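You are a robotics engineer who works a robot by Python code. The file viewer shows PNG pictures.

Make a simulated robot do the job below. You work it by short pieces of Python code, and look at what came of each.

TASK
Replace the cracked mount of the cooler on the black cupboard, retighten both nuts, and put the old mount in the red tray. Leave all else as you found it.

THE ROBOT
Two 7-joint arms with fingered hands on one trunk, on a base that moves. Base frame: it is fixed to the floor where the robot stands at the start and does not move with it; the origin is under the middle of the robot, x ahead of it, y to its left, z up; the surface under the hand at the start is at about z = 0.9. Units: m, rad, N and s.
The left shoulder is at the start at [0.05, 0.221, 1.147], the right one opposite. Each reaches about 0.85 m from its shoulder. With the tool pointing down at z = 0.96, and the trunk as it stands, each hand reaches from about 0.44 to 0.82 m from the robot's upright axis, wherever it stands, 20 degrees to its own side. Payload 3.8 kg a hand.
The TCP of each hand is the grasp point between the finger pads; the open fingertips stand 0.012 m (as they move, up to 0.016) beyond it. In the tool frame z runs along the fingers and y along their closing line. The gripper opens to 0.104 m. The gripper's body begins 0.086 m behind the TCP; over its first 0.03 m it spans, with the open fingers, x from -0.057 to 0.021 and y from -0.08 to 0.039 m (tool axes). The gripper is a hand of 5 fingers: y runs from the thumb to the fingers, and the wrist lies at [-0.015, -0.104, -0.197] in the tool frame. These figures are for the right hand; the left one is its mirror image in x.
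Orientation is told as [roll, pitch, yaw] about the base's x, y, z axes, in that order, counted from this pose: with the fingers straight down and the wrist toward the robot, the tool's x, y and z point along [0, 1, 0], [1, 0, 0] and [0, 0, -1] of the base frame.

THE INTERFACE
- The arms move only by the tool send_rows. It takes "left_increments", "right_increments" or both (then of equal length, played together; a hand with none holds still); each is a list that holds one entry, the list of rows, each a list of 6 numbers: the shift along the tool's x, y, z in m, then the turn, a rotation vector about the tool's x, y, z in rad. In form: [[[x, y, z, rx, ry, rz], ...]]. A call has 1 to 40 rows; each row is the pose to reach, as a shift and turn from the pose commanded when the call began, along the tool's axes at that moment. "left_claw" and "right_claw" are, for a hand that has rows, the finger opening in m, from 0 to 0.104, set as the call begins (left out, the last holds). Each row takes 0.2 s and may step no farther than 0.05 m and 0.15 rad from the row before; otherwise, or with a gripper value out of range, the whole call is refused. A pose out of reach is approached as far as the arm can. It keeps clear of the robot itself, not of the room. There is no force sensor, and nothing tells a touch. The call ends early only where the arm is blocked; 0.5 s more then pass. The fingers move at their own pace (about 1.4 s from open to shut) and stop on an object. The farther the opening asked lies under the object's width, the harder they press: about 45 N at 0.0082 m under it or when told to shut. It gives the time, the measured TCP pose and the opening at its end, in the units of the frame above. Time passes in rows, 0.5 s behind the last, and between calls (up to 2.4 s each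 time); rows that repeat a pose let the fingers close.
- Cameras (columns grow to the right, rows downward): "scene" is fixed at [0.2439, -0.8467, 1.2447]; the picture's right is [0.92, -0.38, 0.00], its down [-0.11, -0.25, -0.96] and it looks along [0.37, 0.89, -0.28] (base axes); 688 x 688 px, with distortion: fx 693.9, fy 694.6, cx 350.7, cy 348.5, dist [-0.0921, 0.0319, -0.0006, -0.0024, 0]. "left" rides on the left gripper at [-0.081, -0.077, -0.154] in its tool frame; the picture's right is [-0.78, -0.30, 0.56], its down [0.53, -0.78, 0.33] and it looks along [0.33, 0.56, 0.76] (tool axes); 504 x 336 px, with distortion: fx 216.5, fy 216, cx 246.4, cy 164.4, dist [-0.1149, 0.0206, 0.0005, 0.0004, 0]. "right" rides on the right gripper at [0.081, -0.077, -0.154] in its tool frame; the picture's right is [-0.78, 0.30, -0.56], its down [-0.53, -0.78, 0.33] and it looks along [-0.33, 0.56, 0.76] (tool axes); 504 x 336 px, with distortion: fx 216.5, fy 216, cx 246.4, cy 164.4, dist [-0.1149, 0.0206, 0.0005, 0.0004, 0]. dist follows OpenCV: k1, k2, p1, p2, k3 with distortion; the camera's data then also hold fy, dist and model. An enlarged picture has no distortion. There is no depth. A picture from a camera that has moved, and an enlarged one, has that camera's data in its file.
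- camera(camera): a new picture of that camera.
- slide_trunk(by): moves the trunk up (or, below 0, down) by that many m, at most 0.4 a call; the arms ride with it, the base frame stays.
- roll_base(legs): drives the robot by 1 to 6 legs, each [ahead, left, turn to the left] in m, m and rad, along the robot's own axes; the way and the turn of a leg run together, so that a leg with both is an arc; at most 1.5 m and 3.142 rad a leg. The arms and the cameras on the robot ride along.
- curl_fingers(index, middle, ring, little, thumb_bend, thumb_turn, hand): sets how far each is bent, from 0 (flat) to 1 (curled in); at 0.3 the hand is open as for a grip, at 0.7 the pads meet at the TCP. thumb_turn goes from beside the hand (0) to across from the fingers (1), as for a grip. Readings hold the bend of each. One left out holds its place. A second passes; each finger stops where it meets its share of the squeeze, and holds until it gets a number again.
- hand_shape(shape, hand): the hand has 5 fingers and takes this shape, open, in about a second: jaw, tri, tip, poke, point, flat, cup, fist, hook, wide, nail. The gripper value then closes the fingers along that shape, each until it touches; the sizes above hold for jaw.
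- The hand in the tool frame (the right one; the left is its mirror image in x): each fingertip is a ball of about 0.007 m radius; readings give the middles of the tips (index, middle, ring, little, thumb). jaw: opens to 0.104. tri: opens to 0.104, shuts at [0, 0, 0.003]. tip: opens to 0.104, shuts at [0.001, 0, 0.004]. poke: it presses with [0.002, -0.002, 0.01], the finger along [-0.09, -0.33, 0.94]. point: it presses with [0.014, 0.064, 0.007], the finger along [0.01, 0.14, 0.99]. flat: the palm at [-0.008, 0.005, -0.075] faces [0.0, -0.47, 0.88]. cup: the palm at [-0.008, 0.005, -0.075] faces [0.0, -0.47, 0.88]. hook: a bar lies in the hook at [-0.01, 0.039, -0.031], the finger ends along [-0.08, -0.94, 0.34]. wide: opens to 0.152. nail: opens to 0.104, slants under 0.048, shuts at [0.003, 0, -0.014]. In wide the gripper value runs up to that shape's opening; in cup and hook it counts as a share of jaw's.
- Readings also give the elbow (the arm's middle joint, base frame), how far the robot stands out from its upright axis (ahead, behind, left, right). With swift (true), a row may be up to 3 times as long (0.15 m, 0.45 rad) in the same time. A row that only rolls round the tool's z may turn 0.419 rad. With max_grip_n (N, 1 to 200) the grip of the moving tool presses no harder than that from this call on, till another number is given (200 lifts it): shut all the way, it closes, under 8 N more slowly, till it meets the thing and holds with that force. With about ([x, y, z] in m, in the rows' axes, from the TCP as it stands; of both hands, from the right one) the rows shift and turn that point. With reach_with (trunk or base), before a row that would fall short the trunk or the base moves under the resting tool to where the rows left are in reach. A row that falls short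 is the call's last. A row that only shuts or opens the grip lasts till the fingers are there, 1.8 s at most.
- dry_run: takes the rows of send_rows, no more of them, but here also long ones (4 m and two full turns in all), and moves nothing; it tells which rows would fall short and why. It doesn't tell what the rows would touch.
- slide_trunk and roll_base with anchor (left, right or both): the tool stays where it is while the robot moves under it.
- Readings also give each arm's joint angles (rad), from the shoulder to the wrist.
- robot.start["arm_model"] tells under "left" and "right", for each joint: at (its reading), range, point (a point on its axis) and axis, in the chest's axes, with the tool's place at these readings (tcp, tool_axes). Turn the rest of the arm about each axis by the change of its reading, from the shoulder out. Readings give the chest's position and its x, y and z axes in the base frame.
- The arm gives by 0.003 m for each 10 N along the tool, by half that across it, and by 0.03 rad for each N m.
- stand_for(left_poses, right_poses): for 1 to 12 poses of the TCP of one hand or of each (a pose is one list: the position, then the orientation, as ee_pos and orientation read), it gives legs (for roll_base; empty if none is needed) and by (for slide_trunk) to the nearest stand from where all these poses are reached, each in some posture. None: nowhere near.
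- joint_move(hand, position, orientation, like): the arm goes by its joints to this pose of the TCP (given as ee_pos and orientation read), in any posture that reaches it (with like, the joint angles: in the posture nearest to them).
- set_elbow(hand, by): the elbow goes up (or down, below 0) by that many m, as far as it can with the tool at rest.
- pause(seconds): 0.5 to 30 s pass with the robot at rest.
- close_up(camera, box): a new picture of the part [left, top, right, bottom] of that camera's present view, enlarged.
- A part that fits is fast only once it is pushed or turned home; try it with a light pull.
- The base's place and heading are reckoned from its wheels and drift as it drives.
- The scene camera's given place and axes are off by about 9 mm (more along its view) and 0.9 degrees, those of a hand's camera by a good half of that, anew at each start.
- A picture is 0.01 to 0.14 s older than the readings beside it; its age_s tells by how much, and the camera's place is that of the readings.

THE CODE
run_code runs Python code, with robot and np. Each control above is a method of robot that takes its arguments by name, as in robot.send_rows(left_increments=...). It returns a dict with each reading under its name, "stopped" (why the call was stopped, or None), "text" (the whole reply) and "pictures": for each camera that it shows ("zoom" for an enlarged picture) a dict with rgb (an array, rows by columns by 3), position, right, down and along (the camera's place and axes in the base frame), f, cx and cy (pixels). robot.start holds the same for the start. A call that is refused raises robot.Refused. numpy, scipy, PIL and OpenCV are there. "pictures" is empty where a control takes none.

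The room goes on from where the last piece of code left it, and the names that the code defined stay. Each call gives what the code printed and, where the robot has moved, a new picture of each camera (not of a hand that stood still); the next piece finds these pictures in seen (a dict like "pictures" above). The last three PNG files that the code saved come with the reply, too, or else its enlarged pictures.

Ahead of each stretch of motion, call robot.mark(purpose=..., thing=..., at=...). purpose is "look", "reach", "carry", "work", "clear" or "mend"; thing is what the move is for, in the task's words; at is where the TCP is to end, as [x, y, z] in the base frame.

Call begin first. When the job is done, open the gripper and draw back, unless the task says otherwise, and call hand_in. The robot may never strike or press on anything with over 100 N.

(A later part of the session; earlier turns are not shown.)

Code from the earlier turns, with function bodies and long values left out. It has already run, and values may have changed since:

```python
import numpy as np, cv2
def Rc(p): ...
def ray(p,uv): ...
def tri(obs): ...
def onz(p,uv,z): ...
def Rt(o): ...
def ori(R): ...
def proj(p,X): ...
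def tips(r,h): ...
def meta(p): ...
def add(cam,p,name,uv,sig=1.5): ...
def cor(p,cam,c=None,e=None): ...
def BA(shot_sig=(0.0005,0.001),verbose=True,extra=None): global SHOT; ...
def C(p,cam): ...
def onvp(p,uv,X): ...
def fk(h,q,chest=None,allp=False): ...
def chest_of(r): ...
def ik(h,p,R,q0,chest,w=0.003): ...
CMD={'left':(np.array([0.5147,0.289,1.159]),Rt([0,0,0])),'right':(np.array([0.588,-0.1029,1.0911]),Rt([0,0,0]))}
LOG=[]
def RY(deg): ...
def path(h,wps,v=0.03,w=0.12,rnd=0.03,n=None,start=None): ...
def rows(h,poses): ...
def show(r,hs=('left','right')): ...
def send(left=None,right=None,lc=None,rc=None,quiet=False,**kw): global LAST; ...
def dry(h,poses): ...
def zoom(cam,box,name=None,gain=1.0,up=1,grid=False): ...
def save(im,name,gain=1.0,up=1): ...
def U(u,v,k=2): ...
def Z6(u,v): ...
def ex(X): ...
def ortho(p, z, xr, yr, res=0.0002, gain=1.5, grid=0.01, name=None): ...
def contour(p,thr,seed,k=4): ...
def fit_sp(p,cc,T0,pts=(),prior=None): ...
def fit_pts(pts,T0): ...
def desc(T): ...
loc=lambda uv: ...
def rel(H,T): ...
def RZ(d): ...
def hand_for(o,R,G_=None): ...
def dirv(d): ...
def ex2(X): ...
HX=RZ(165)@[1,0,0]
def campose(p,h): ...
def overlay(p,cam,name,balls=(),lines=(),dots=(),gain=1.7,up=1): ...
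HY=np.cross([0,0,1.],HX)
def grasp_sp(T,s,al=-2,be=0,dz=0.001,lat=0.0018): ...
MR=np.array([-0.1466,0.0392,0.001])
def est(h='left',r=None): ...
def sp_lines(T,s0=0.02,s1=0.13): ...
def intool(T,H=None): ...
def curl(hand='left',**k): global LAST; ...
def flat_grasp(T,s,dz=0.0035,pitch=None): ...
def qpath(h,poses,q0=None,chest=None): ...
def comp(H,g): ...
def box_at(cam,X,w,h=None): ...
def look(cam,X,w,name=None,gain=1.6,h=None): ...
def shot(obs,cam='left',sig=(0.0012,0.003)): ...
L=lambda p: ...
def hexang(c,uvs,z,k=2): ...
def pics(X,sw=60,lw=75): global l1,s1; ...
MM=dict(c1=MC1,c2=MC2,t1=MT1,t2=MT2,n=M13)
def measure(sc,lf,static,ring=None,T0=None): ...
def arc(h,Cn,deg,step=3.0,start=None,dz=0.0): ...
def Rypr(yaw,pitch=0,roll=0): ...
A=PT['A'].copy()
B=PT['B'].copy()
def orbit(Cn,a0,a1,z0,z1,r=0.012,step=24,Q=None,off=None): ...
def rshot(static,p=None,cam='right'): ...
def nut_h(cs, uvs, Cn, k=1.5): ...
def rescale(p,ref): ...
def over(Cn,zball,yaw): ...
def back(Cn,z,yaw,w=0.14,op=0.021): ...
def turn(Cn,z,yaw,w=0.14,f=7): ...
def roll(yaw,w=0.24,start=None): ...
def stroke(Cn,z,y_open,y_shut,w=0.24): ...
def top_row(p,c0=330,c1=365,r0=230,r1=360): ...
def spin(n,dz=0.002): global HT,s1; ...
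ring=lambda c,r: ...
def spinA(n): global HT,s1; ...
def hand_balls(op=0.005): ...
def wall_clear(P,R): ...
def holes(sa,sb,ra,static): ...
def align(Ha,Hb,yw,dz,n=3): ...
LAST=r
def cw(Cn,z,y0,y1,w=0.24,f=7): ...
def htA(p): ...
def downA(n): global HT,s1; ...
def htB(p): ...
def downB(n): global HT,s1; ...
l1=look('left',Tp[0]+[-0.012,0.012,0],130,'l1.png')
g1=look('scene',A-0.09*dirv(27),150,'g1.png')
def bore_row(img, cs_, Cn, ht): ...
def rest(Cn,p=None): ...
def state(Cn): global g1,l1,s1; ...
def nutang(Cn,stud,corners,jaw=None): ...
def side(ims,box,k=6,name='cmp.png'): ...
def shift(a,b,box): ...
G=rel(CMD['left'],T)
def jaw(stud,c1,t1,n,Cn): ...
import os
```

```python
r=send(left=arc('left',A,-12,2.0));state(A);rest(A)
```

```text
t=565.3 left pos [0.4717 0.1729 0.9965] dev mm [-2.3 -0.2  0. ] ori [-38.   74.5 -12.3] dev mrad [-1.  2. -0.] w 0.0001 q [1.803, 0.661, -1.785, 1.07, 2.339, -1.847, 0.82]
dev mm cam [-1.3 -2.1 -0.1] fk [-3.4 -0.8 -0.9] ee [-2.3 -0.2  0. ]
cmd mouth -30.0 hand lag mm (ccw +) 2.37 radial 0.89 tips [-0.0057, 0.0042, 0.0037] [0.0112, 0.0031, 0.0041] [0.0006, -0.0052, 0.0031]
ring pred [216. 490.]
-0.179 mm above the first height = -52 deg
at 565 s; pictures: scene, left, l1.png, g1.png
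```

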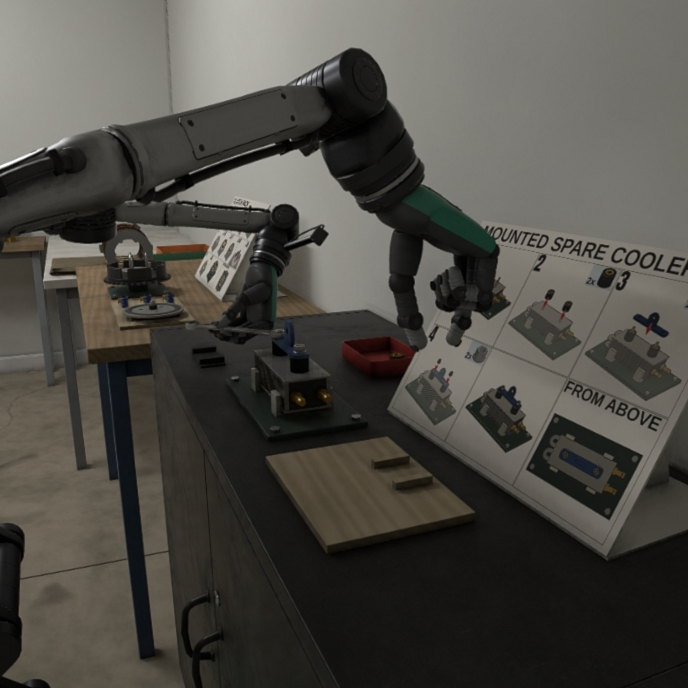

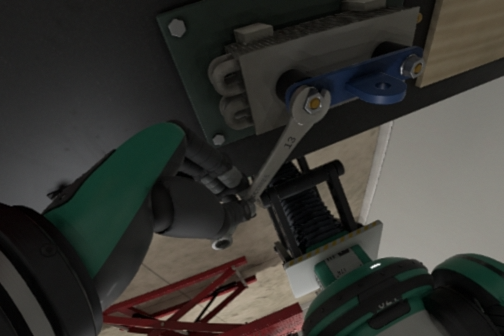

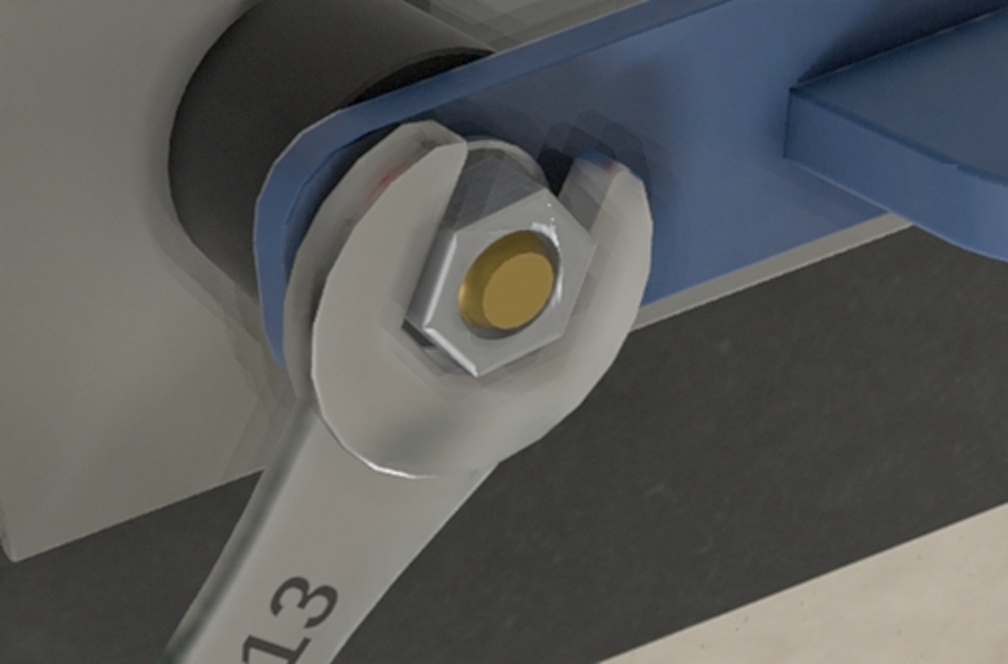

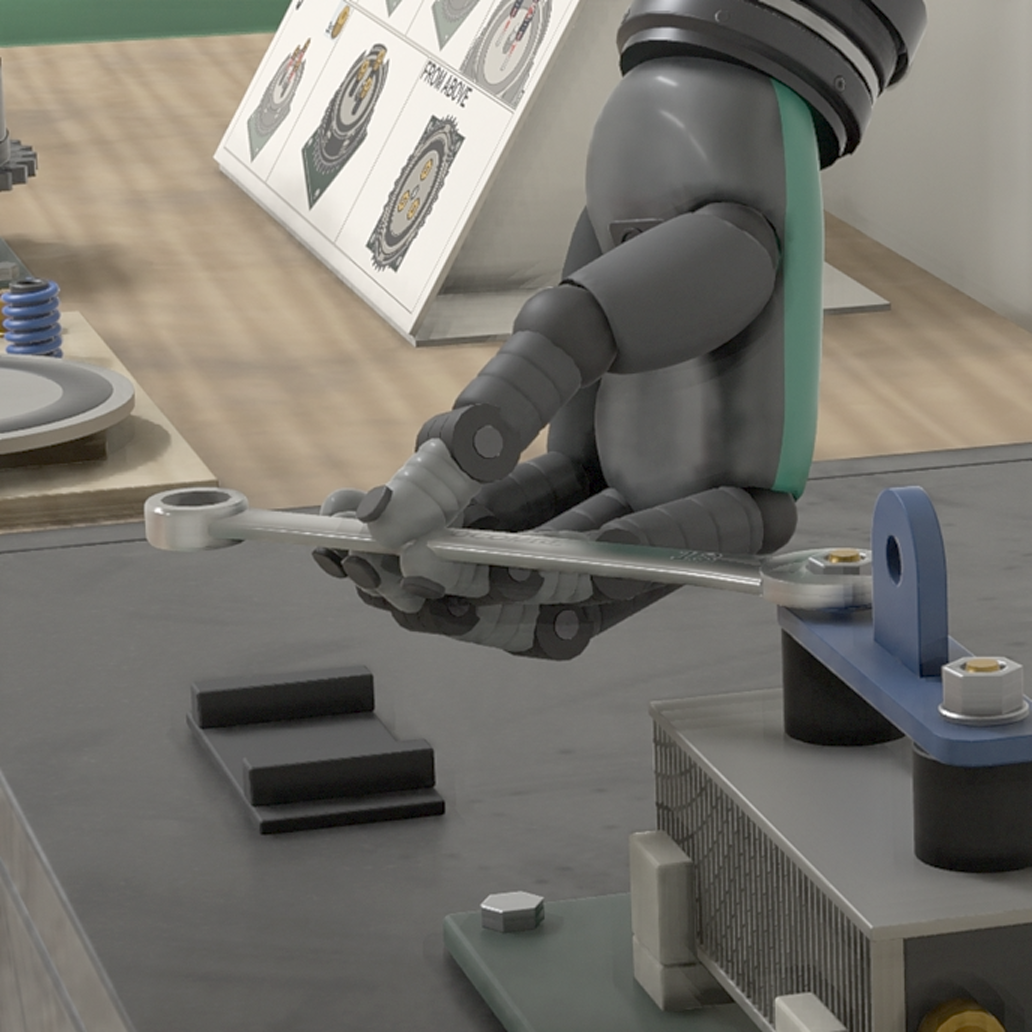

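```python
nutang(A,(518,290),[(457,232),(544,188),(594,243),(560,336),(477,376),(423,325)])
jaw((518,290),(401,324),(467,143),(290,622),A)
```

```text
shot corr [-0.7384  0.6267  0.119   0.4026  0.589  -0.6042] res [-0.   0.1]
[0.5428 0.1034 1.0007] [0.0073 0.0075 0.0073 0.0075 0.0075 0.0074]
nut angle -24.9
shot corr [-0.7384  0.6267  0.119   0.4026  0.589  -0.6042] res [-0.   0.1]
spanner mouth -27.7 nut in its frame [ 0.3 -0.7]
at 565 s; pictures: none, as the robot has not moved
```

```python
d=dry('left',arc('left',A,-12,2.0))
if 'every row is in reach' in d['text']:
    r=send(left=arc('left',A,-12,2.0));state(A);rest(A)
```

```text
every row is in reach
left fingertips at the last pose, as now bent (base frame): [[0.488, 0.18, 0.993], [0.484, 0.196, 0.991], [0.485, 0.213, 0.991], [0.492, 0.231, 0.992], [0.485, 0.187, 1.001]]
t=567.0 left pos [0.4859 0.185  0.9978] dev mm [-4.2 -0.8  1.3] ori [-37.8  74.6 -24.3] dev mrad [ 1.  4. -3.] w 0.0001 q [1.81, 0.464, -1.861, 0.782, 2.299, -2.009, 0.534]
dev mm cam [-2.  -2.2  1.6] fk [-4.1 -0.8  2. ] ee [-4.2 -0.8  1.3]
cmd mouth -42.0 hand lag mm (ccw +) 3.57 radial 0.75 tips [-0.0057, 0.0046, 0.0046] [0.0112, 0.0031, 0.0041] [0.0006, -0.0052, 0.0031]
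ring pred [266. 475.]
-0.219 mm above the first height = -63 deg
at 567 s; pictures: scene, left, l1.png, g1.png
```

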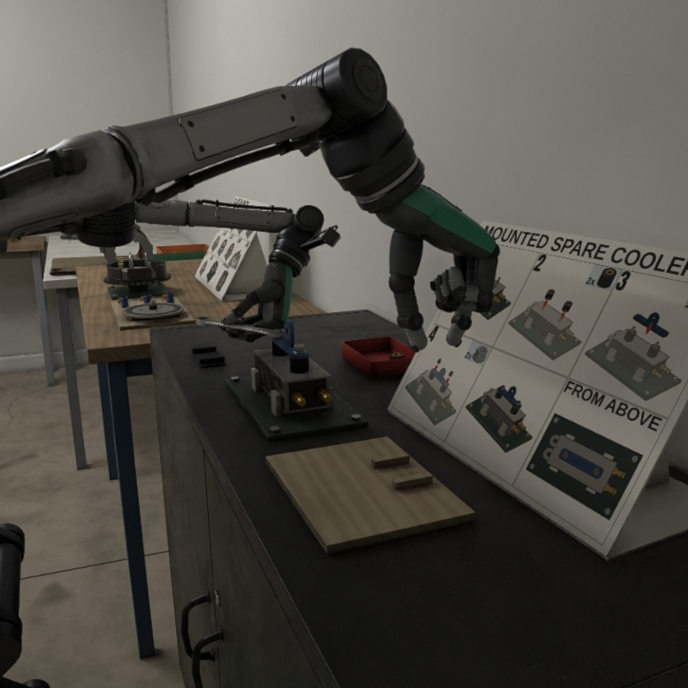

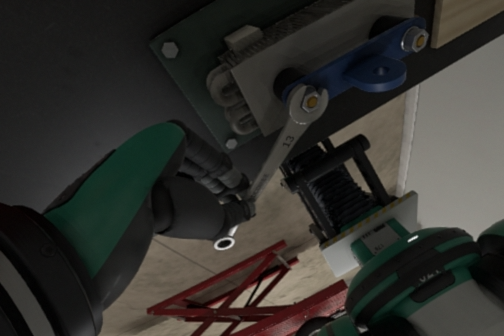

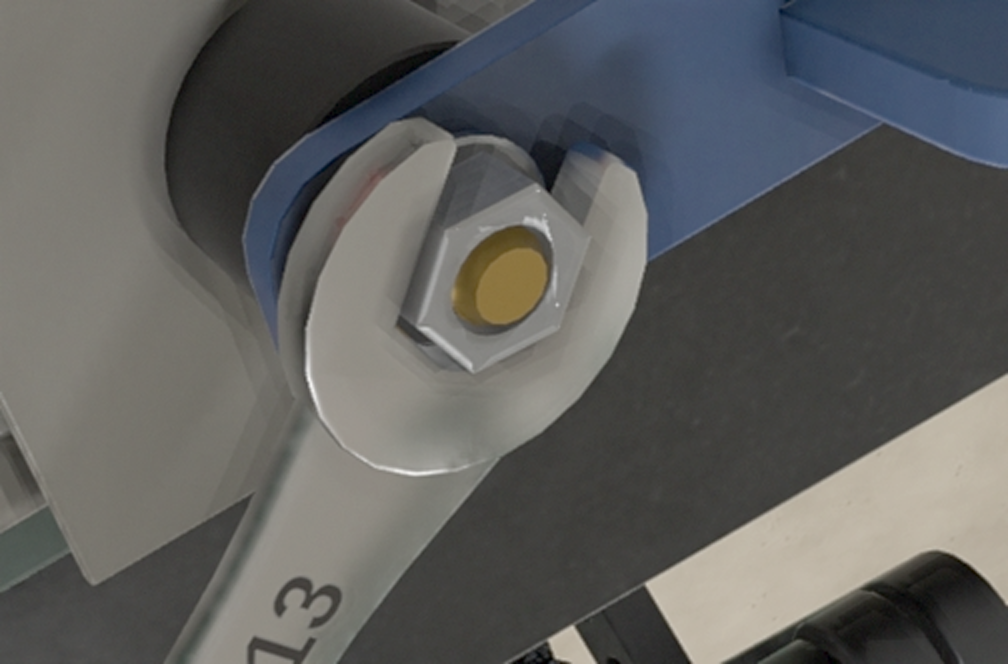

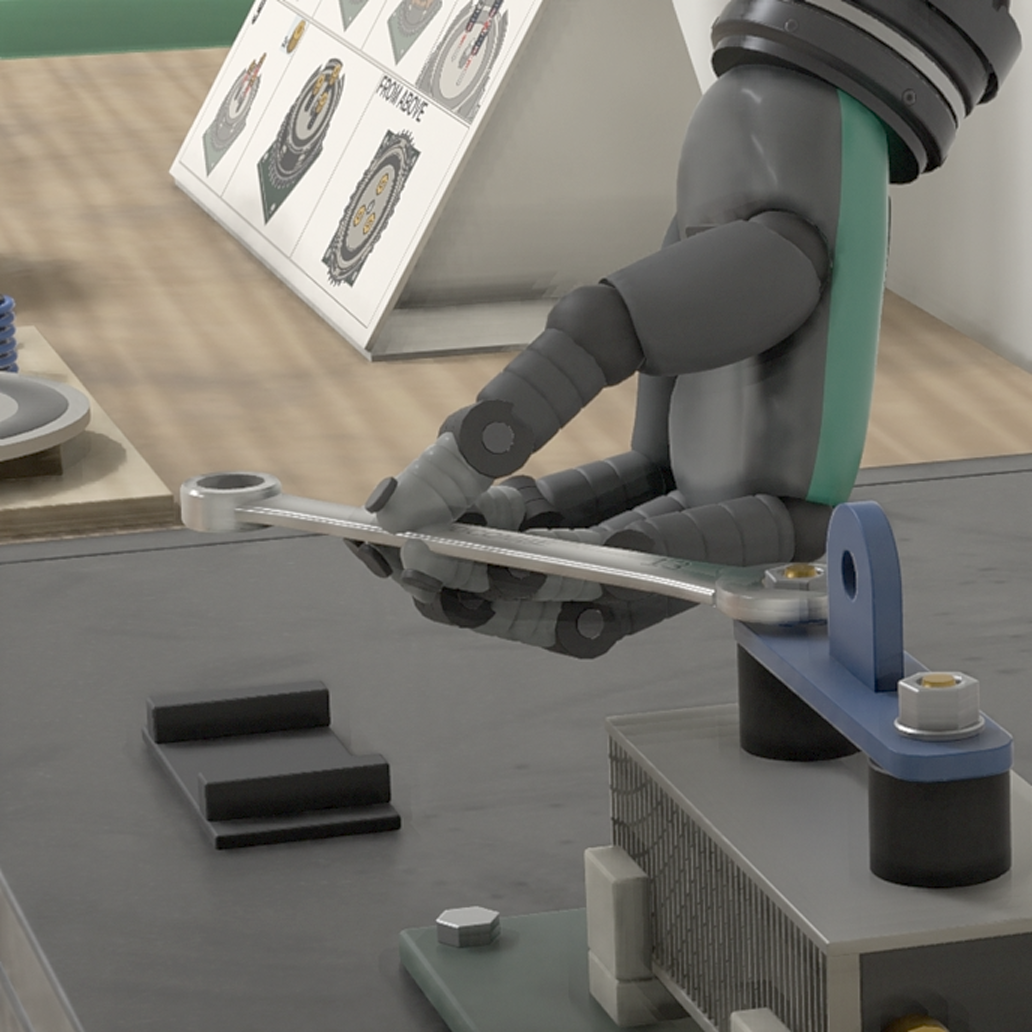

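```python
a=nutang(A,(512,286),[(450,228),(535,182),(588,237),(555,331),(472,372),(418,323)])
jaw((512,286),(396,323),(455,138),(295,622),A)
e=shot([(l1,A,U(512,286),1.)]);cl=cor(l1,'left',e=e);cs=C(g1,'scene')
T=fit_pts([(cl,MM['c1'],U(396,323),1),(cl,MM['t1'],U(455,138),2),(cl,MM['n'],U(295,622),1.5),(cs,MR,U(231,482,1.5),1)],comp(CMD['left'],G));print(desc(T))
Hact=(est('left'),Rt(LAST['left_orientation']));intool(T,Hact);print(LAST['left_fingertips'])
l2=look('left',CMD['left'][0],130,'l2.png');s2=look('scene',CMD['left'][0],70,'s2.png')
```

```text
shot corr [-1.0092  0.5023  0.5424  0.2033  1.0347 -0.58  ] res [0.  0.1]
[0.5429 0.1033 1.0007] [0.0073 0.0076 0.0074 0.0076 0.0076 0.0074]
nut angle 24.1
shot corr [-1.0092  0.5023  0.5424  0.2033  1.0347 -0.58  ] res [0.  0.1]
spanner mouth -37.8 nut in its frame [ 0.3 -0.8]
shot corr [-1.0092  0.5023  0.5424  0.2033  1.0347 -0.58  ] res [0.  0.1]
centre [0.5449 0.1049 1.002 ] roll 0.5 pitch -0.8 mouth -37.0
dev mm cam [-2.  -2.2  1.6] fk [-4.1 -0.8  2. ] ee [-4.2 -0.8  1.3]
normal in tool [-0.1571 -0.9682 -0.1945] tail dir [ 0.8928 -0.2234  0.3912]
0.02 world [0.5313 0.1195 0.9991] tool [-0.0723  0.0169 -0.0265]
0.037 world [0.5208 0.1329 0.9989] tool [-0.0572  0.0131 -0.0198]
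0.054 world [0.5104 0.1463 0.9987] tool [-0.042   0.0093 -0.0132]
0.07 world [0.5005 0.1589 0.9985] tool [-0.0277  0.0057 -0.0069]
0.1 world [0.4821 0.1826 0.9982] tool [-0.0009 -0.001   0.0048]
0.152 world [0.4501 0.2236 0.9976] tool [ 0.0455 -0.0126  0.0252]
[[-0.0057, 0.0046, 0.0046], [0.0112, 0.0031, 0.0041], [0.027, 0.0021, -0.001], [0.0425, 0.0011, -0.013], [0.0006, -0.0052, 0.0031]]
at 567 s; pictures: l2.png, s2.png
```

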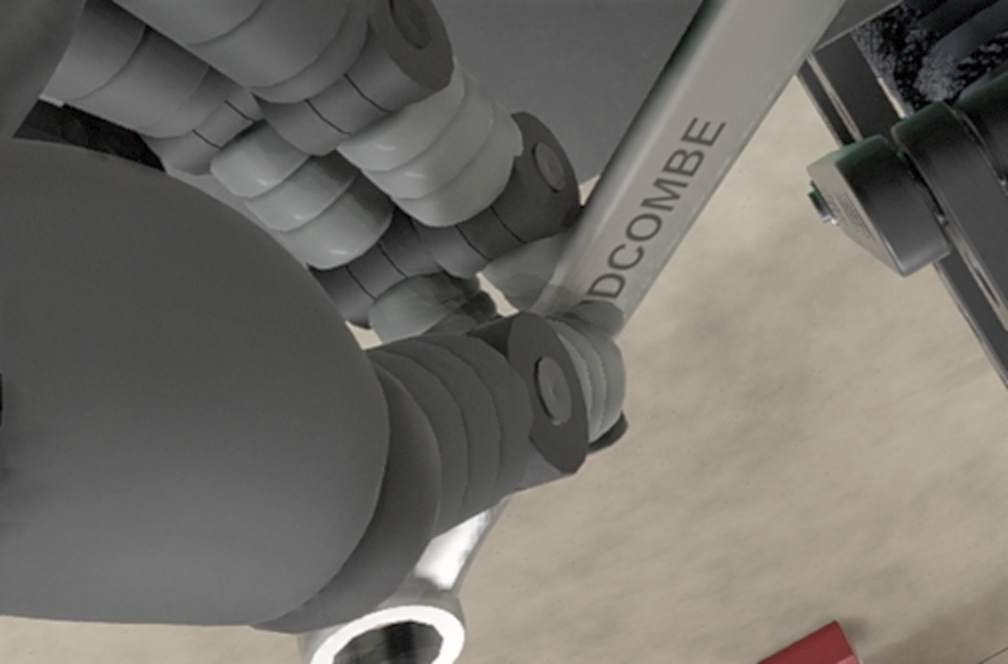

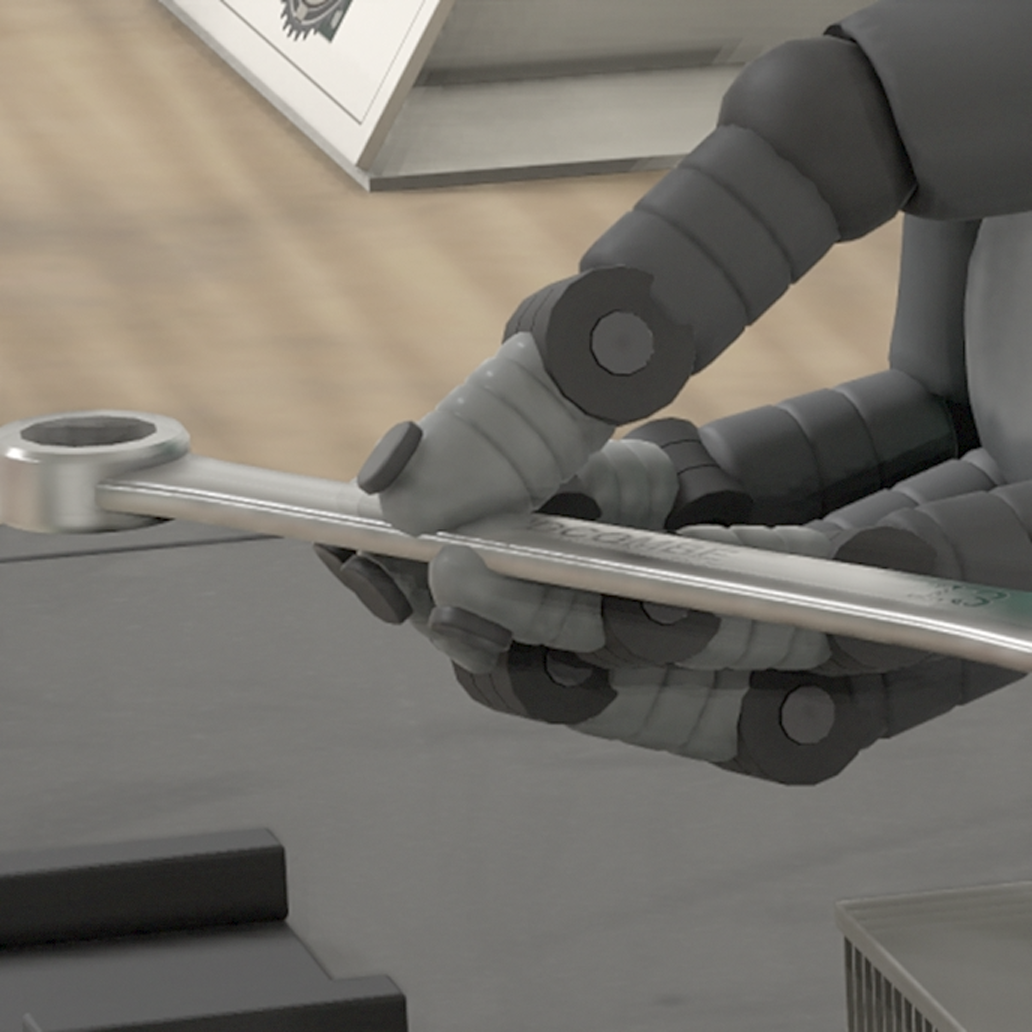

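```python
def anchored(Cn,mouth,off=(0.3,-0.7),z=0.9993): return (np.r_[Cn[:2],z]-RZ(mouth)@np.r_[np.array(off)*1e-3,0],RZ(mouth))
def grip_place(T,l=None):
    l=l or LAST;H=((np.array(l['left_ee_pos'])+fk('left',l['left_joint angles'],chest_of(l))[0])/2,Rt(l['left_orientation']))
    out=[]
    for i in (4,0,1,2):
        X=H[0]+H[1]@np.array(l['left_fingertips'][i]);x=T[1].T@(X-T[0]);out.append(np.round([1e3*x@HX,1e3*(x@HY-0.0018),1e3*x[2]],1))
    print('thumb,index,middle,ring (along, across [+ = front edge], height):',*out)
LG={l['t']:l for l,c in LOG}
for t,m in ((541.2,42.0),(543.6,10.4),(552.3,-42.4),(560.5,3.3),(562.2,-7.6),(563.7,-15.8),(565.3,-27.7),(567.0,-37.8)):
    print(t,end=' ');grip_place(anchored(A,m),LG[t])
# width of the handle near the grip
cl=cor(l2,'left');P=[onz(cl,U(*uv),0.998) for uv in ((588,205),(700,10),(640,305),(830,15))];print(np.round([anchored(A,-37.8)[1].T@(p-anchored(A,-37.8)[0])@np.c_[HX,HY]*1e3 for p in P],1))
```

```text
541.2 thumb,index,middle,ring (along, across [+ = front edge], height): [100.9   0.7   1.4] [92.6  1.4 -7.5] [108.6  -3.8  -7.9] [121.7 -12.8  -9. ]
543.6 thumb,index,middle,ring (along, across [+ = front edge], height): [100.1  -0.4   0.8] [92.9  1.3 -7.5] [108.3  -5.5  -8.8] [122.4 -14.3 -10.3]
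552.3 thumb,index,middle,ring (along, across [+ = front edge], height): [99.1  1.3  1.1] [92.2  3.2 -5.8] [109.  -4.  -8.] [123.2 -12.7  -9.6]
560.5 thumb,index,middle,ring (along, across [+ = front edge], height): [101.4   0.5   1.8] [94.5  2.2 -6.3] [109.6  -3.4  -8.1] [122.9 -13.5  -8.7]
562.2 thumb,index,middle,ring (along, across [+ = front edge], height): [101.8  -1.4   2.5] [94.1  0.2 -5.6] [109.9  -5.5  -7.5] [122.9 -15.8  -8.1]
563.7 thumb,index,middle,ring (along, across [+ = front edge], height): [101.6  -1.2   1.7] [93.9  0.5 -6.4] [109.7  -5.4  -8.2] [122.6 -15.9  -8.8]
565.3 thumb,index,middle,ring (along, across [+ = front edge], height): [101.9  -0.5   1. ] [94.2  1.1 -7.1] [110.   -4.8  -8.9] [122.9 -15.3  -9.5]
567.0 thumb,index,middle,ring (along, across [+ = front edge], height): [101.9  -2.4   3.1] [94.5  0.3 -5.6] [109.8  -6.9  -6.8] [122.3 -17.9  -7.4]
[[76.9 -7.8]
 [50.2 -8.1]
 [90.2  6.1]
 [47.3  6.9]]
at 567 s; pictures: none, as the robot has not moved
```

```python
def hact(l=None):
    l=l or LAST;return ((np.array(l['left_ee_pos'])+fk('left',l['left_joint angles'],chest_of(l))[0]+campose(robot.camera(camera='left')['pictures']['left'],'left')[0])/3,CMD['left'][1])
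LB=np.array([-0.0015,0.0013,0.0004])
def regrip_plan(Cn,mouth,nut,twist,shift,play=2.8):
    T0=anchored(Cn,mouth);Ha=hact();Hc=(Ha[0]-LB,Ha[1]);Hc[0][2]=CMD['left'][0][2]
    H1=arc('left',Cn,nut+play-mouth,99,start=Hc)[-1];T1=anchored(Cn,nut+play)
    piv=H1[0]+H1[1]@np.array([0,-0.003,0.0035])
    out=[Hc,arc('left',Cn,(nut+play-mouth)/2,99,start=Hc)[-1],H1]
    n=max(3,int(np.ceil(abs(twist)/5))+1)
    for t in np.arange(1,n+1)/n:
        R=RZ(twist*t);out.append((piv+R@(H1[0]-piv)+t*shift*(T1[1]@HY),R@H1[1]))
    return out,T1
ps,T1=regrip_plan(A,-37.8,-35.9,19,0.0052)
Gt=rel(ps[-1],T1);print(Gt);intool(T1,ps[-1]);print(np.round([x[0]-CMD['left'][0] for x in ps],4))
fake=dict(LAST);H=ps[-1]
for i in (4,0,1,2):
    X=H[0]+LB+H[1]@np.array(LAST['left_fingertips'][i]);x=T1[1].T@(X-T1[0]);print(np.round([1e3*x@HX,1e3*(x@HY-0.0018),1e3*x[2]],1))
```

```text
(array([-0.0962,  0.015 , -0.0065]), array([[-0.9237,  0.3457, -0.1651],
       [ 0.2267,  0.1458, -0.963 ],
       [-0.3089, -0.9269, -0.213 ]]))
normal in tool [-0.1651 -0.963  -0.213 ] tail dir [ 0.9817 -0.1812  0.0584]
0.02 world [0.528  0.1176 0.9967] tool [-0.0763  0.0135 -0.0031]
0.037 world [0.5167 0.1302 0.9967] tool [-0.0596  0.0104 -0.0021]
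0.054 world [0.5053 0.1429 0.9967] tool [-0.0429  0.0073 -0.0011]
0.07 world [0.4946 0.1548 0.9967] tool [-0.0272  0.0044 -0.0001]
0.1 world [0.4746 0.1771 0.9967] tool [ 0.0023 -0.001   0.0016]
0.152 world [0.4399 0.2158 0.9967] tool [ 0.0533 -0.0104  0.0047]
[[-0.0019 -0.0026  0.    ]
 [-0.0052 -0.0049  0.    ]
 [-0.0083 -0.0073  0.    ]
 [-0.0091 -0.0077  0.    ]
 [-0.01   -0.0082  0.    ]
 [-0.0109 -0.0086  0.    ]
 [-0.0118 -0.0091  0.    ]
 [-0.0127 -0.0095  0.    ]]
[101.2   2.7   1.8]
[93.3  2.8 -6.9]
[110.1   1.   -8.1]
[125.5  -5.3  -8.7]
at 567 s; pictures: none, as the robot has not moved
```

```python
robot.mark(purpose='mend',thing='grip on the spanner, which had crept',at=list(ps[-1][0]))
r=send(left=ps[:3])
r=send(left=[ps[2]]*2+ps[3:],max_grip_n=1.5);print(r['left_fingertips'],r['left_grip_width'])
l1=look('left',A-0.004*dirv(-33),110,'l1.png');g1=look('scene',A-0.075*dirv(-48),140,'g1.png');l2=look('left',CMD['left'][0],130,'l2.png')
```

```text
t=568.1 left pos [0.4791 0.179  0.9963] dev mm [-2.7  0.5 -0.2] ori [-37.5  74.4 -19.1] dev mrad [ 1. -0. -0.] w 0.0001 q [1.82, 0.55, -1.841, 0.92, 2.328, -1.934, 0.658]
t=570.0 left pos [0.4765 0.1767 0.9967] dev mm [-0.9  0.4  0.2] ori [-37.5  74.5   0.1] dev mrad [1. 2. 3.] w 0.0001 q [1.833, 0.778, -1.808, 1.185, 2.386, -1.719, 0.981]
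[[-0.0057, 0.0046, 0.0046], [0.0117, 0.0034, 0.0038], [0.028, 0.0025, 0.0007], [0.0423, 0.003, -0.0143], [-0.0003, -0.0074, 0.0031]] 0.0001
at 570 s; pictures: scene, left, l1.png, g1.png, l2.png
```

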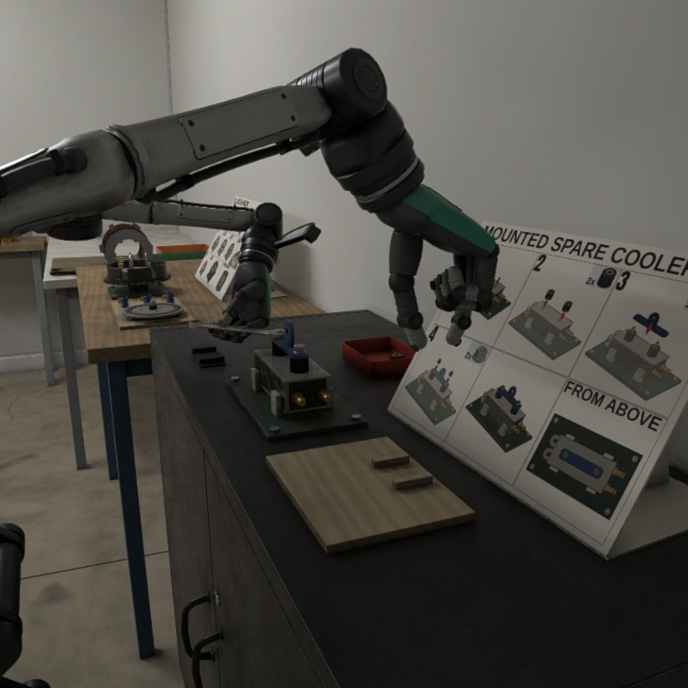

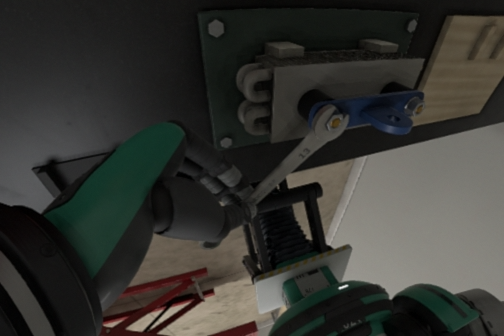

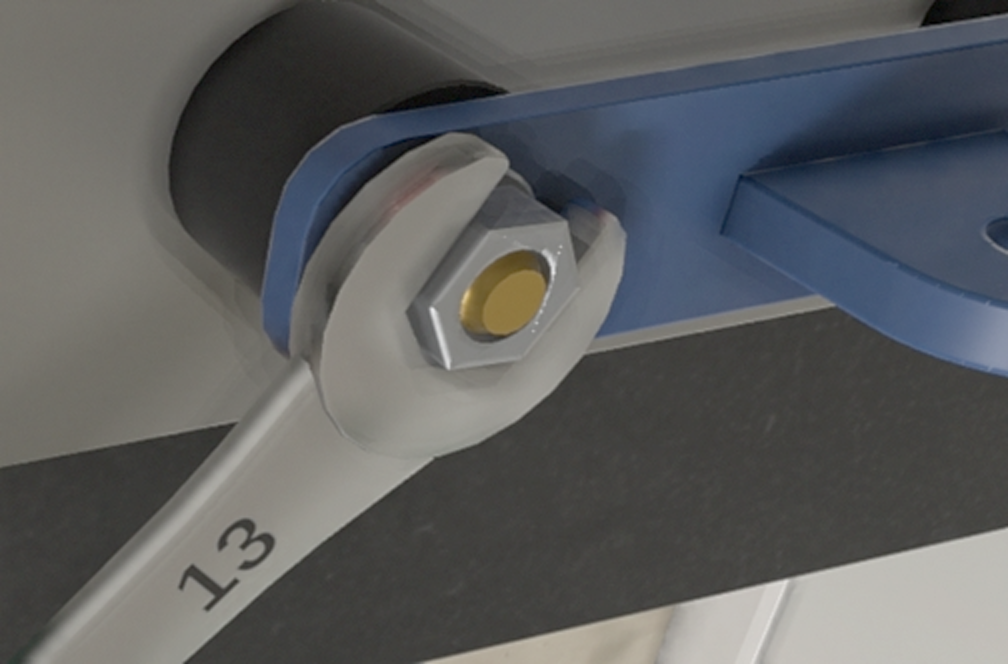

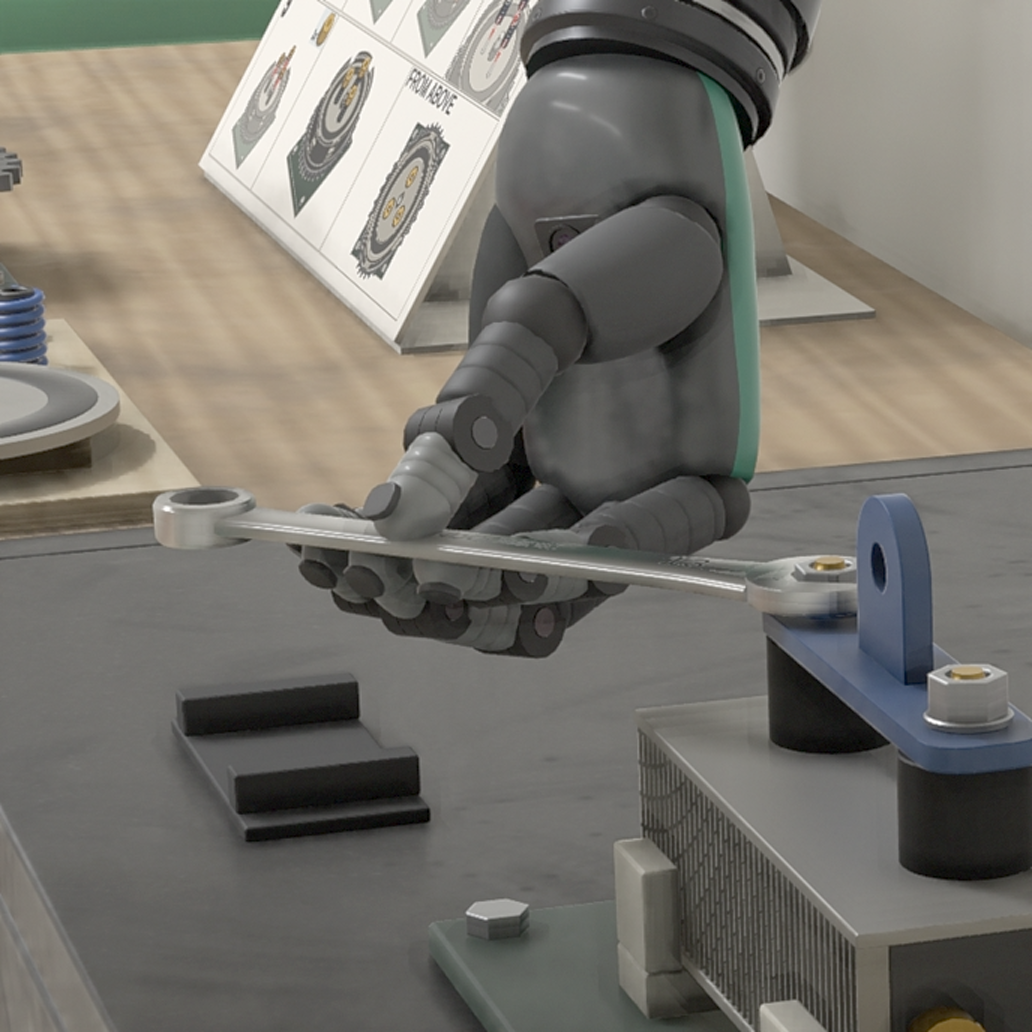

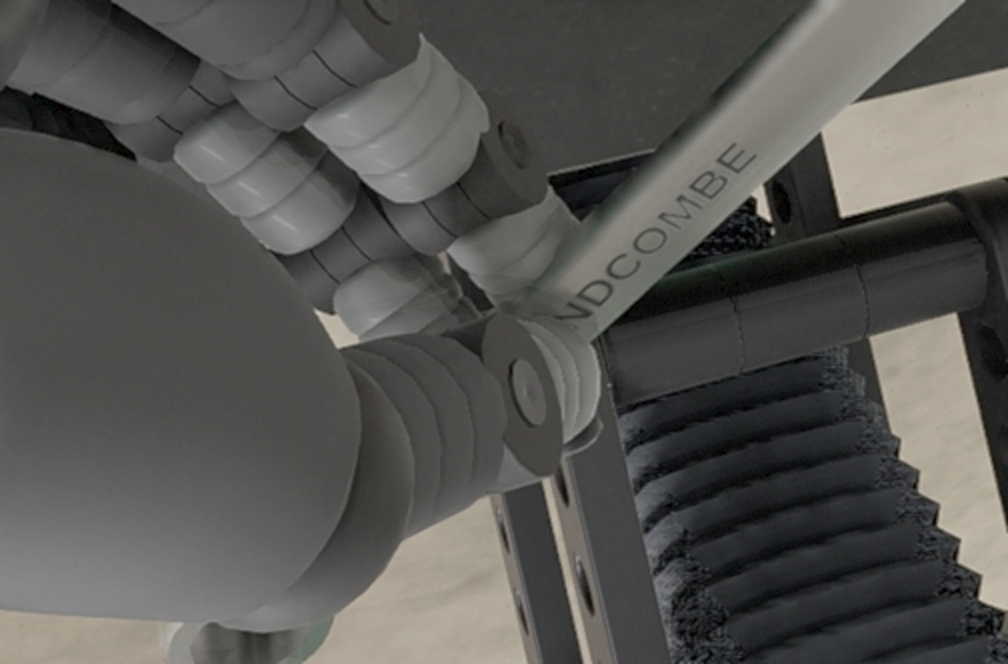

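```python
import inspect
a=nutang(A,(513,300),[(487,229),(567,222),(579,286),(523,360),(445,370),(428,305)])
jaw((513,300),(408,310),(508,160),(228,562),A)
state(A)
print(LB, HX,HY,MM,MR)
```

```text
shot corr [-0.5982 -0.0371  0.4368 -0.3028  0.6442 -0.36  ] res [0.  0.1]
[0.5426 0.1034 1.0007] [0.0077 0.0075 0.0075 0.0078 0.0077 0.0077]
nut angle 25.7
shot corr [-0.5982 -0.0371  0.4368 -0.3028  0.6442 -0.36  ] res [0.  0.1]
spanner mouth -30.4 nut in its frame [ 0.5 -0.6]
dev mm cam [ 0.6 -0.  -0.7] fk [-0.2 -0.2  1.9] ee [-0.9  0.4  0.2]
cmd mouth -18.3 hand lag mm (ccw +) 0.09 radial 0.14 tips [-0.0057, 0.0046, 0.0046] [0.0117, 0.0034, 0.0038] [-0.0003, -0.0074, 0.0031]
ring pred [234. 482.]
[-0.0015  0.0013  0.0004] [-0.9659  0.2588  0.    ] [-0.2588 -0.9659  0.    ] {'c1': array([-0.0042,  0.0067,  0.    ]), 'c2': array([-0.0042, -0.0067,  0.    ]), 't1': array([0.0099, 0.0072, 0.    ]), 't2': array([ 0.0101, -0.0071,  0.    ]), 'n': array([-0.0312,  0.0062, -0.0006])} [-0.1466  0.0392  0.001 ]
at 570 s; pictures: l1.png, g1.png
```

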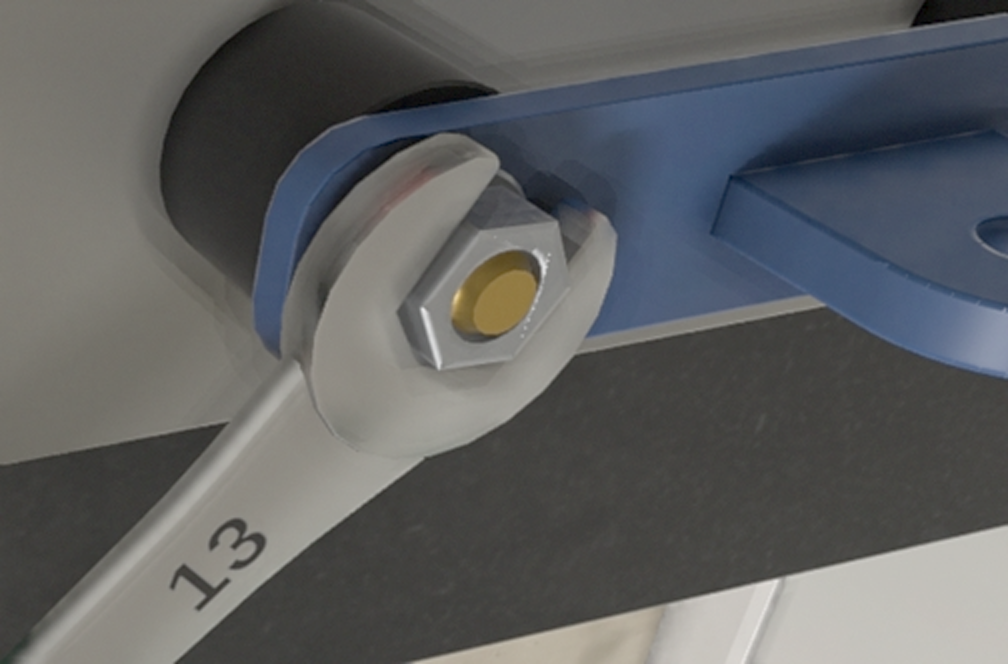

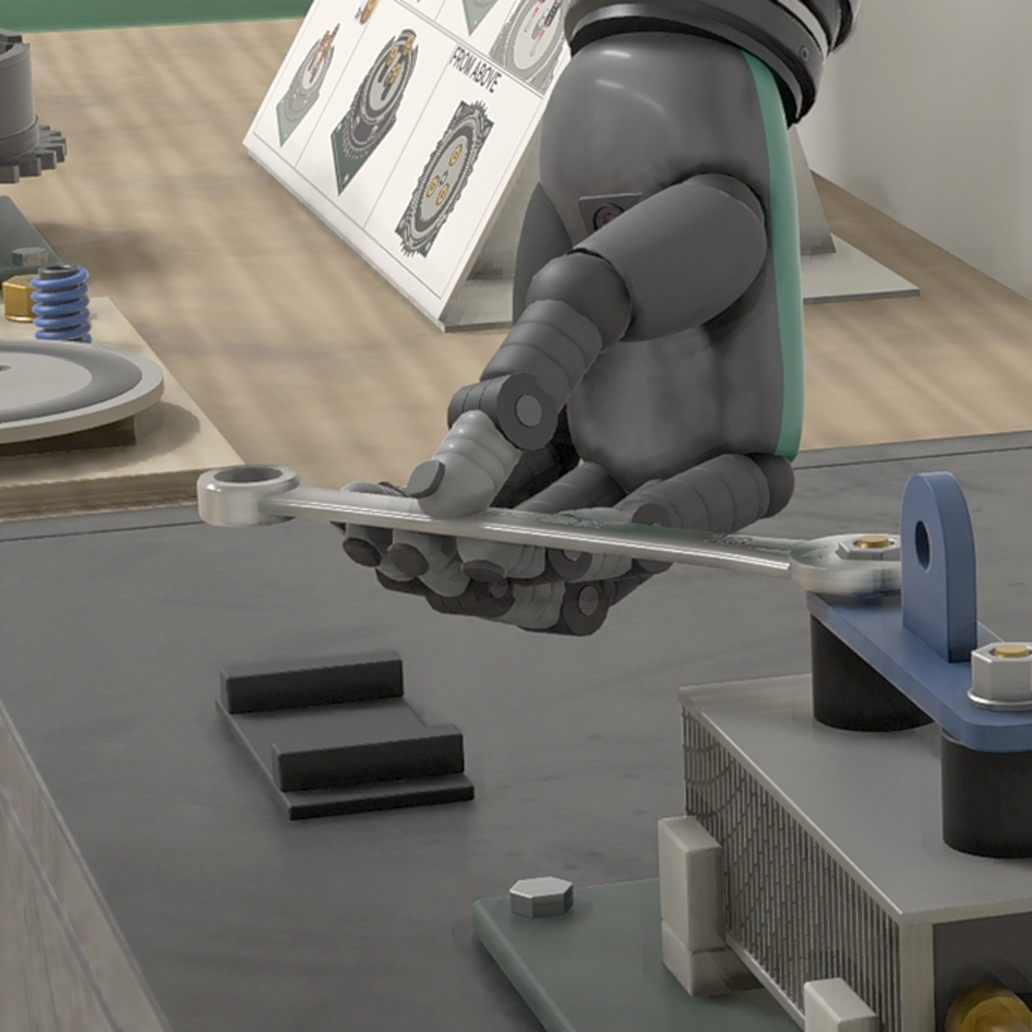

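```python
cg=C(g1,'scene')
for m in (-36,-33,-31,-30,-28,-25):
    T=anchored(A,m);print(m,np.round((proj(cg,T[0]+T[1]@MR)[0]+.5)*1.5-.5))
    grip_place(T)
print(LAST['left_opening'] if 'left_opening' in LAST else [k for k in LAST])
print(LAST['text'])
```

```text
-36 [287. 461.]
thumb,index,middle,ring (along, across [+ = front edge], height): [98.8  8.4  4.8] [91.4  7.6 -6.2] [108.8   6.3  -7.7] [125.    2.8  -8.9]
-33 [264. 469.]
thumb,index,middle,ring (along, across [+ = front edge], height): [99.1  3.2  4.8] [91.8  2.7 -6.2] [109.    0.6  -7.7] [125.   -3.8  -8.9]
-31 [249. 474.]
thumb,index,middle,ring (along, across [+ = front edge], height): [99.2 -0.3  4.8] [91.9 -0.5 -6.2] [109.   -3.3  -7.7] [124.9  -8.2  -8.9]
-30 [242. 477.]
thumb,index,middle,ring (along, across [+ = front edge], height): [99.2 -2.1  4.8] [91.9 -2.1 -6.2] [109.   -5.2  -7.7] [124.7 -10.4  -8.9]
-28 [228. 482.]
thumb,index,middle,ring (along, across [+ = front edge], height): [99.1 -5.5  4.8] [91.8 -5.3 -6.2] [108.8  -9.   -7.7] [124.3 -14.7  -8.9]
-25 [209. 491.]
thumb,index,middle,ring (along, across [+ = front edge], height): [ 98.8 -10.7   4.8] [ 91.4 -10.1  -6.2] [108.2 -14.7  -7.7] [123.5 -21.2  -8.9]
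['stopped', 'text', 't', 'left_ee_pos', 'left_orientation', 'left_grip_width', 'left_shape', 'left_bend', 'left_fingertips', 'left_joint angles', 'left_elbow', 'right_ee_pos', 'right_orientation', 'right_grip_width', 'right_shape', 'right_bend', 'right_fingertips', 'right_joint angles', 'right_elbow', "left joints allow a turn about the tool's z of", 'trunk travel left (down, up)', 'robot x, y, heading', 'stands out', 'chest position', 'chest axes', 'pictures']
t: 570.0
left_ee_pos: [0.4765, 0.1767, 0.9967]
left_orientation: [-0.654, 1.3, 0.002]
left_grip_width: 0.0001
left_shape: jaw
left_bend: [0.7, 0.71, 0.71, 0.72, 0.7, 1.0]
left_fingertips: [[-0.0057, 0.0046, 0.0046], [0.0117, 0.0034, 0.0038], [0.028, 0.0025, 0.0007], [0.0423, 0.003, -0.0143], [-0.0003, -0.0074, 0.0031]]
left_joint angles: [1.833, 0.778, -1.808, 1.185, 2.386, -1.719, 0.981]
left_elbow: [0.2743, 0.4071, 1.1688]
right_ee_pos: [0.5471, -0.3396, 1.1009]
right_orientation: [0.003, 0.002, 0.0]
right_grip_width: 0.0202
right_shape: tip
right_bend: [0.61, 0.93, 0.95, 0.96, 0.62, 1.0]
right_fingertips: [[0.0001, 0.0184, 0.0038], [-0.0099, -0.0035, -0.0483], [-0.0252, -0.0069, -0.0555], [-0.0367, -0.0079, -0.0615], [0.0007, -0.018, 0.003]]
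right_joint angles: [2.361, 1.236, -1.908, 1.758, -1.63, 1.244, -2.609]
right_elbow: [0.1531, -0.49, 1.2149]
left joints allow a turn about the tool's z of: [2.094, -0.698]
trunk travel left (down, up): [-0.225, 0.231]
robot x, y, heading: [-0.0016, 0.0003, 0.001]
stands out: [0.647, 0.316, 0.474, 0.556]
chest position: [0.0109, -0.0005, 1.1543]
chest axes: [[0.9901, 0.0, -0.1406], [0.0, 1.0, -0.0001], [0.1406, 0.0001, 0.9901]]
at 570 s; pictures: none, as the robot has not moved
```

```python
Gold=G
T=anchored(A,-31);G=rel(CMD['left'],T)
robot.mark(purpose='work',thing='left nut (spanner)',at=[float(x) for x in hand_for(anchored(A,25.7)[0]-0.02*dirv(25.7),RZ(25.7))[0]])
r1=[CMD['left']]*2+arc('left',A,-3.3,2)
p,Q=r1[-1]
r2=path('left',[(p-0.02*dirv(-34.3),Q)],v=0.006,start=r1[-1])
r3=arc('left',A,60,5.5,start=r2[-1])
print(len(r1),len(r2),len(r3))
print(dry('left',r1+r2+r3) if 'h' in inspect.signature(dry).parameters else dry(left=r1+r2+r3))
```

```text
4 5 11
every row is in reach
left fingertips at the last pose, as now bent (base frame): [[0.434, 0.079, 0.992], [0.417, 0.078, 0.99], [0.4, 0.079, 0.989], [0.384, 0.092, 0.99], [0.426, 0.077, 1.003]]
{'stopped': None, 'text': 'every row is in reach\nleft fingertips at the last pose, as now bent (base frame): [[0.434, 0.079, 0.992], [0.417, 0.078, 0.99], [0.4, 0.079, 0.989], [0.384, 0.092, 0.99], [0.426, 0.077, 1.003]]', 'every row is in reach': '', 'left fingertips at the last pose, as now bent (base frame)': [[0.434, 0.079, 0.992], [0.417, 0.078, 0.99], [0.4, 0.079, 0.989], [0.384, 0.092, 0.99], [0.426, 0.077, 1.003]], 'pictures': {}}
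at 570 s; pictures: scene
```

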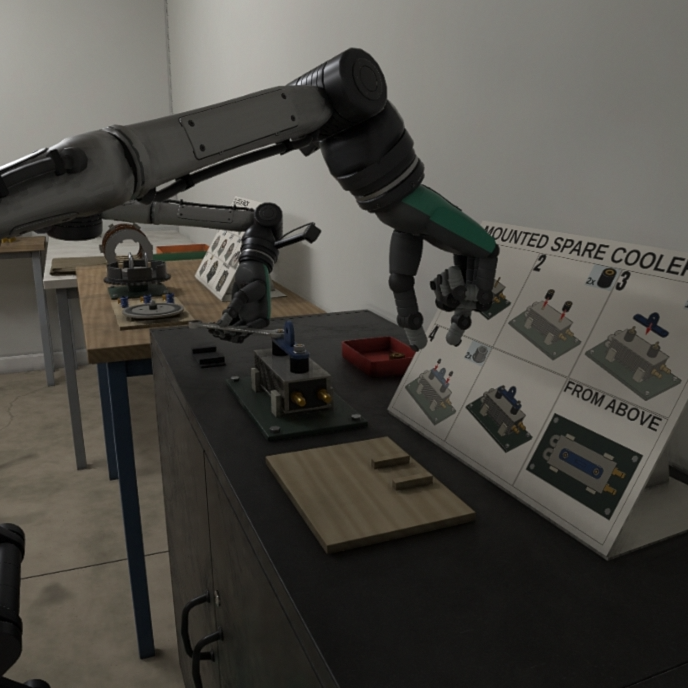

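```python
r=send(left=r1+r2+r3,max_grip_n=12,quiet=True);print(r['stopped'],r['t'],r['left_fingertips'],r['left_grip_width'])
Tp=comp(CMD['left'],G);print(desc(Tp))
g1=look('scene',Tp[0]+Tp[1]@(0.075*HX),170,'g1.png')
pics(A-0.012*dirv(25.7),60,110)
print('ring pred',np.round((proj(C(g1,'scene'),Tp[0]+Tp[1]@MR)[0]+.5)*1.5-.5))
```

```text
None 574.5 [[-0.0057, 0.0046, 0.0046], [0.0105, 0.0034, 0.0036], [0.0282, 0.0018, -0.001], [0.0429, 0.0044, -0.0134], [0.0003, -0.0061, 0.0033]] 0.0001
centre [0.524  0.095  0.9993] roll -0.0 pitch 0.0 mouth 25.7
predicted scene [[360.0, 561.0], [467.0, 588.0], [477.0, 529.0], [592.0, 556.0], [125.0, 630.0]]
predicted left [[320.0, 442.0], [415.0, 488.0], [419.0, 297.0], [521.0, 352.0], [145.0, 686.0]]
ring pred [209. 564.]
at 575 s; pictures: scene, left, g1.png, s1.png, l1.png
```

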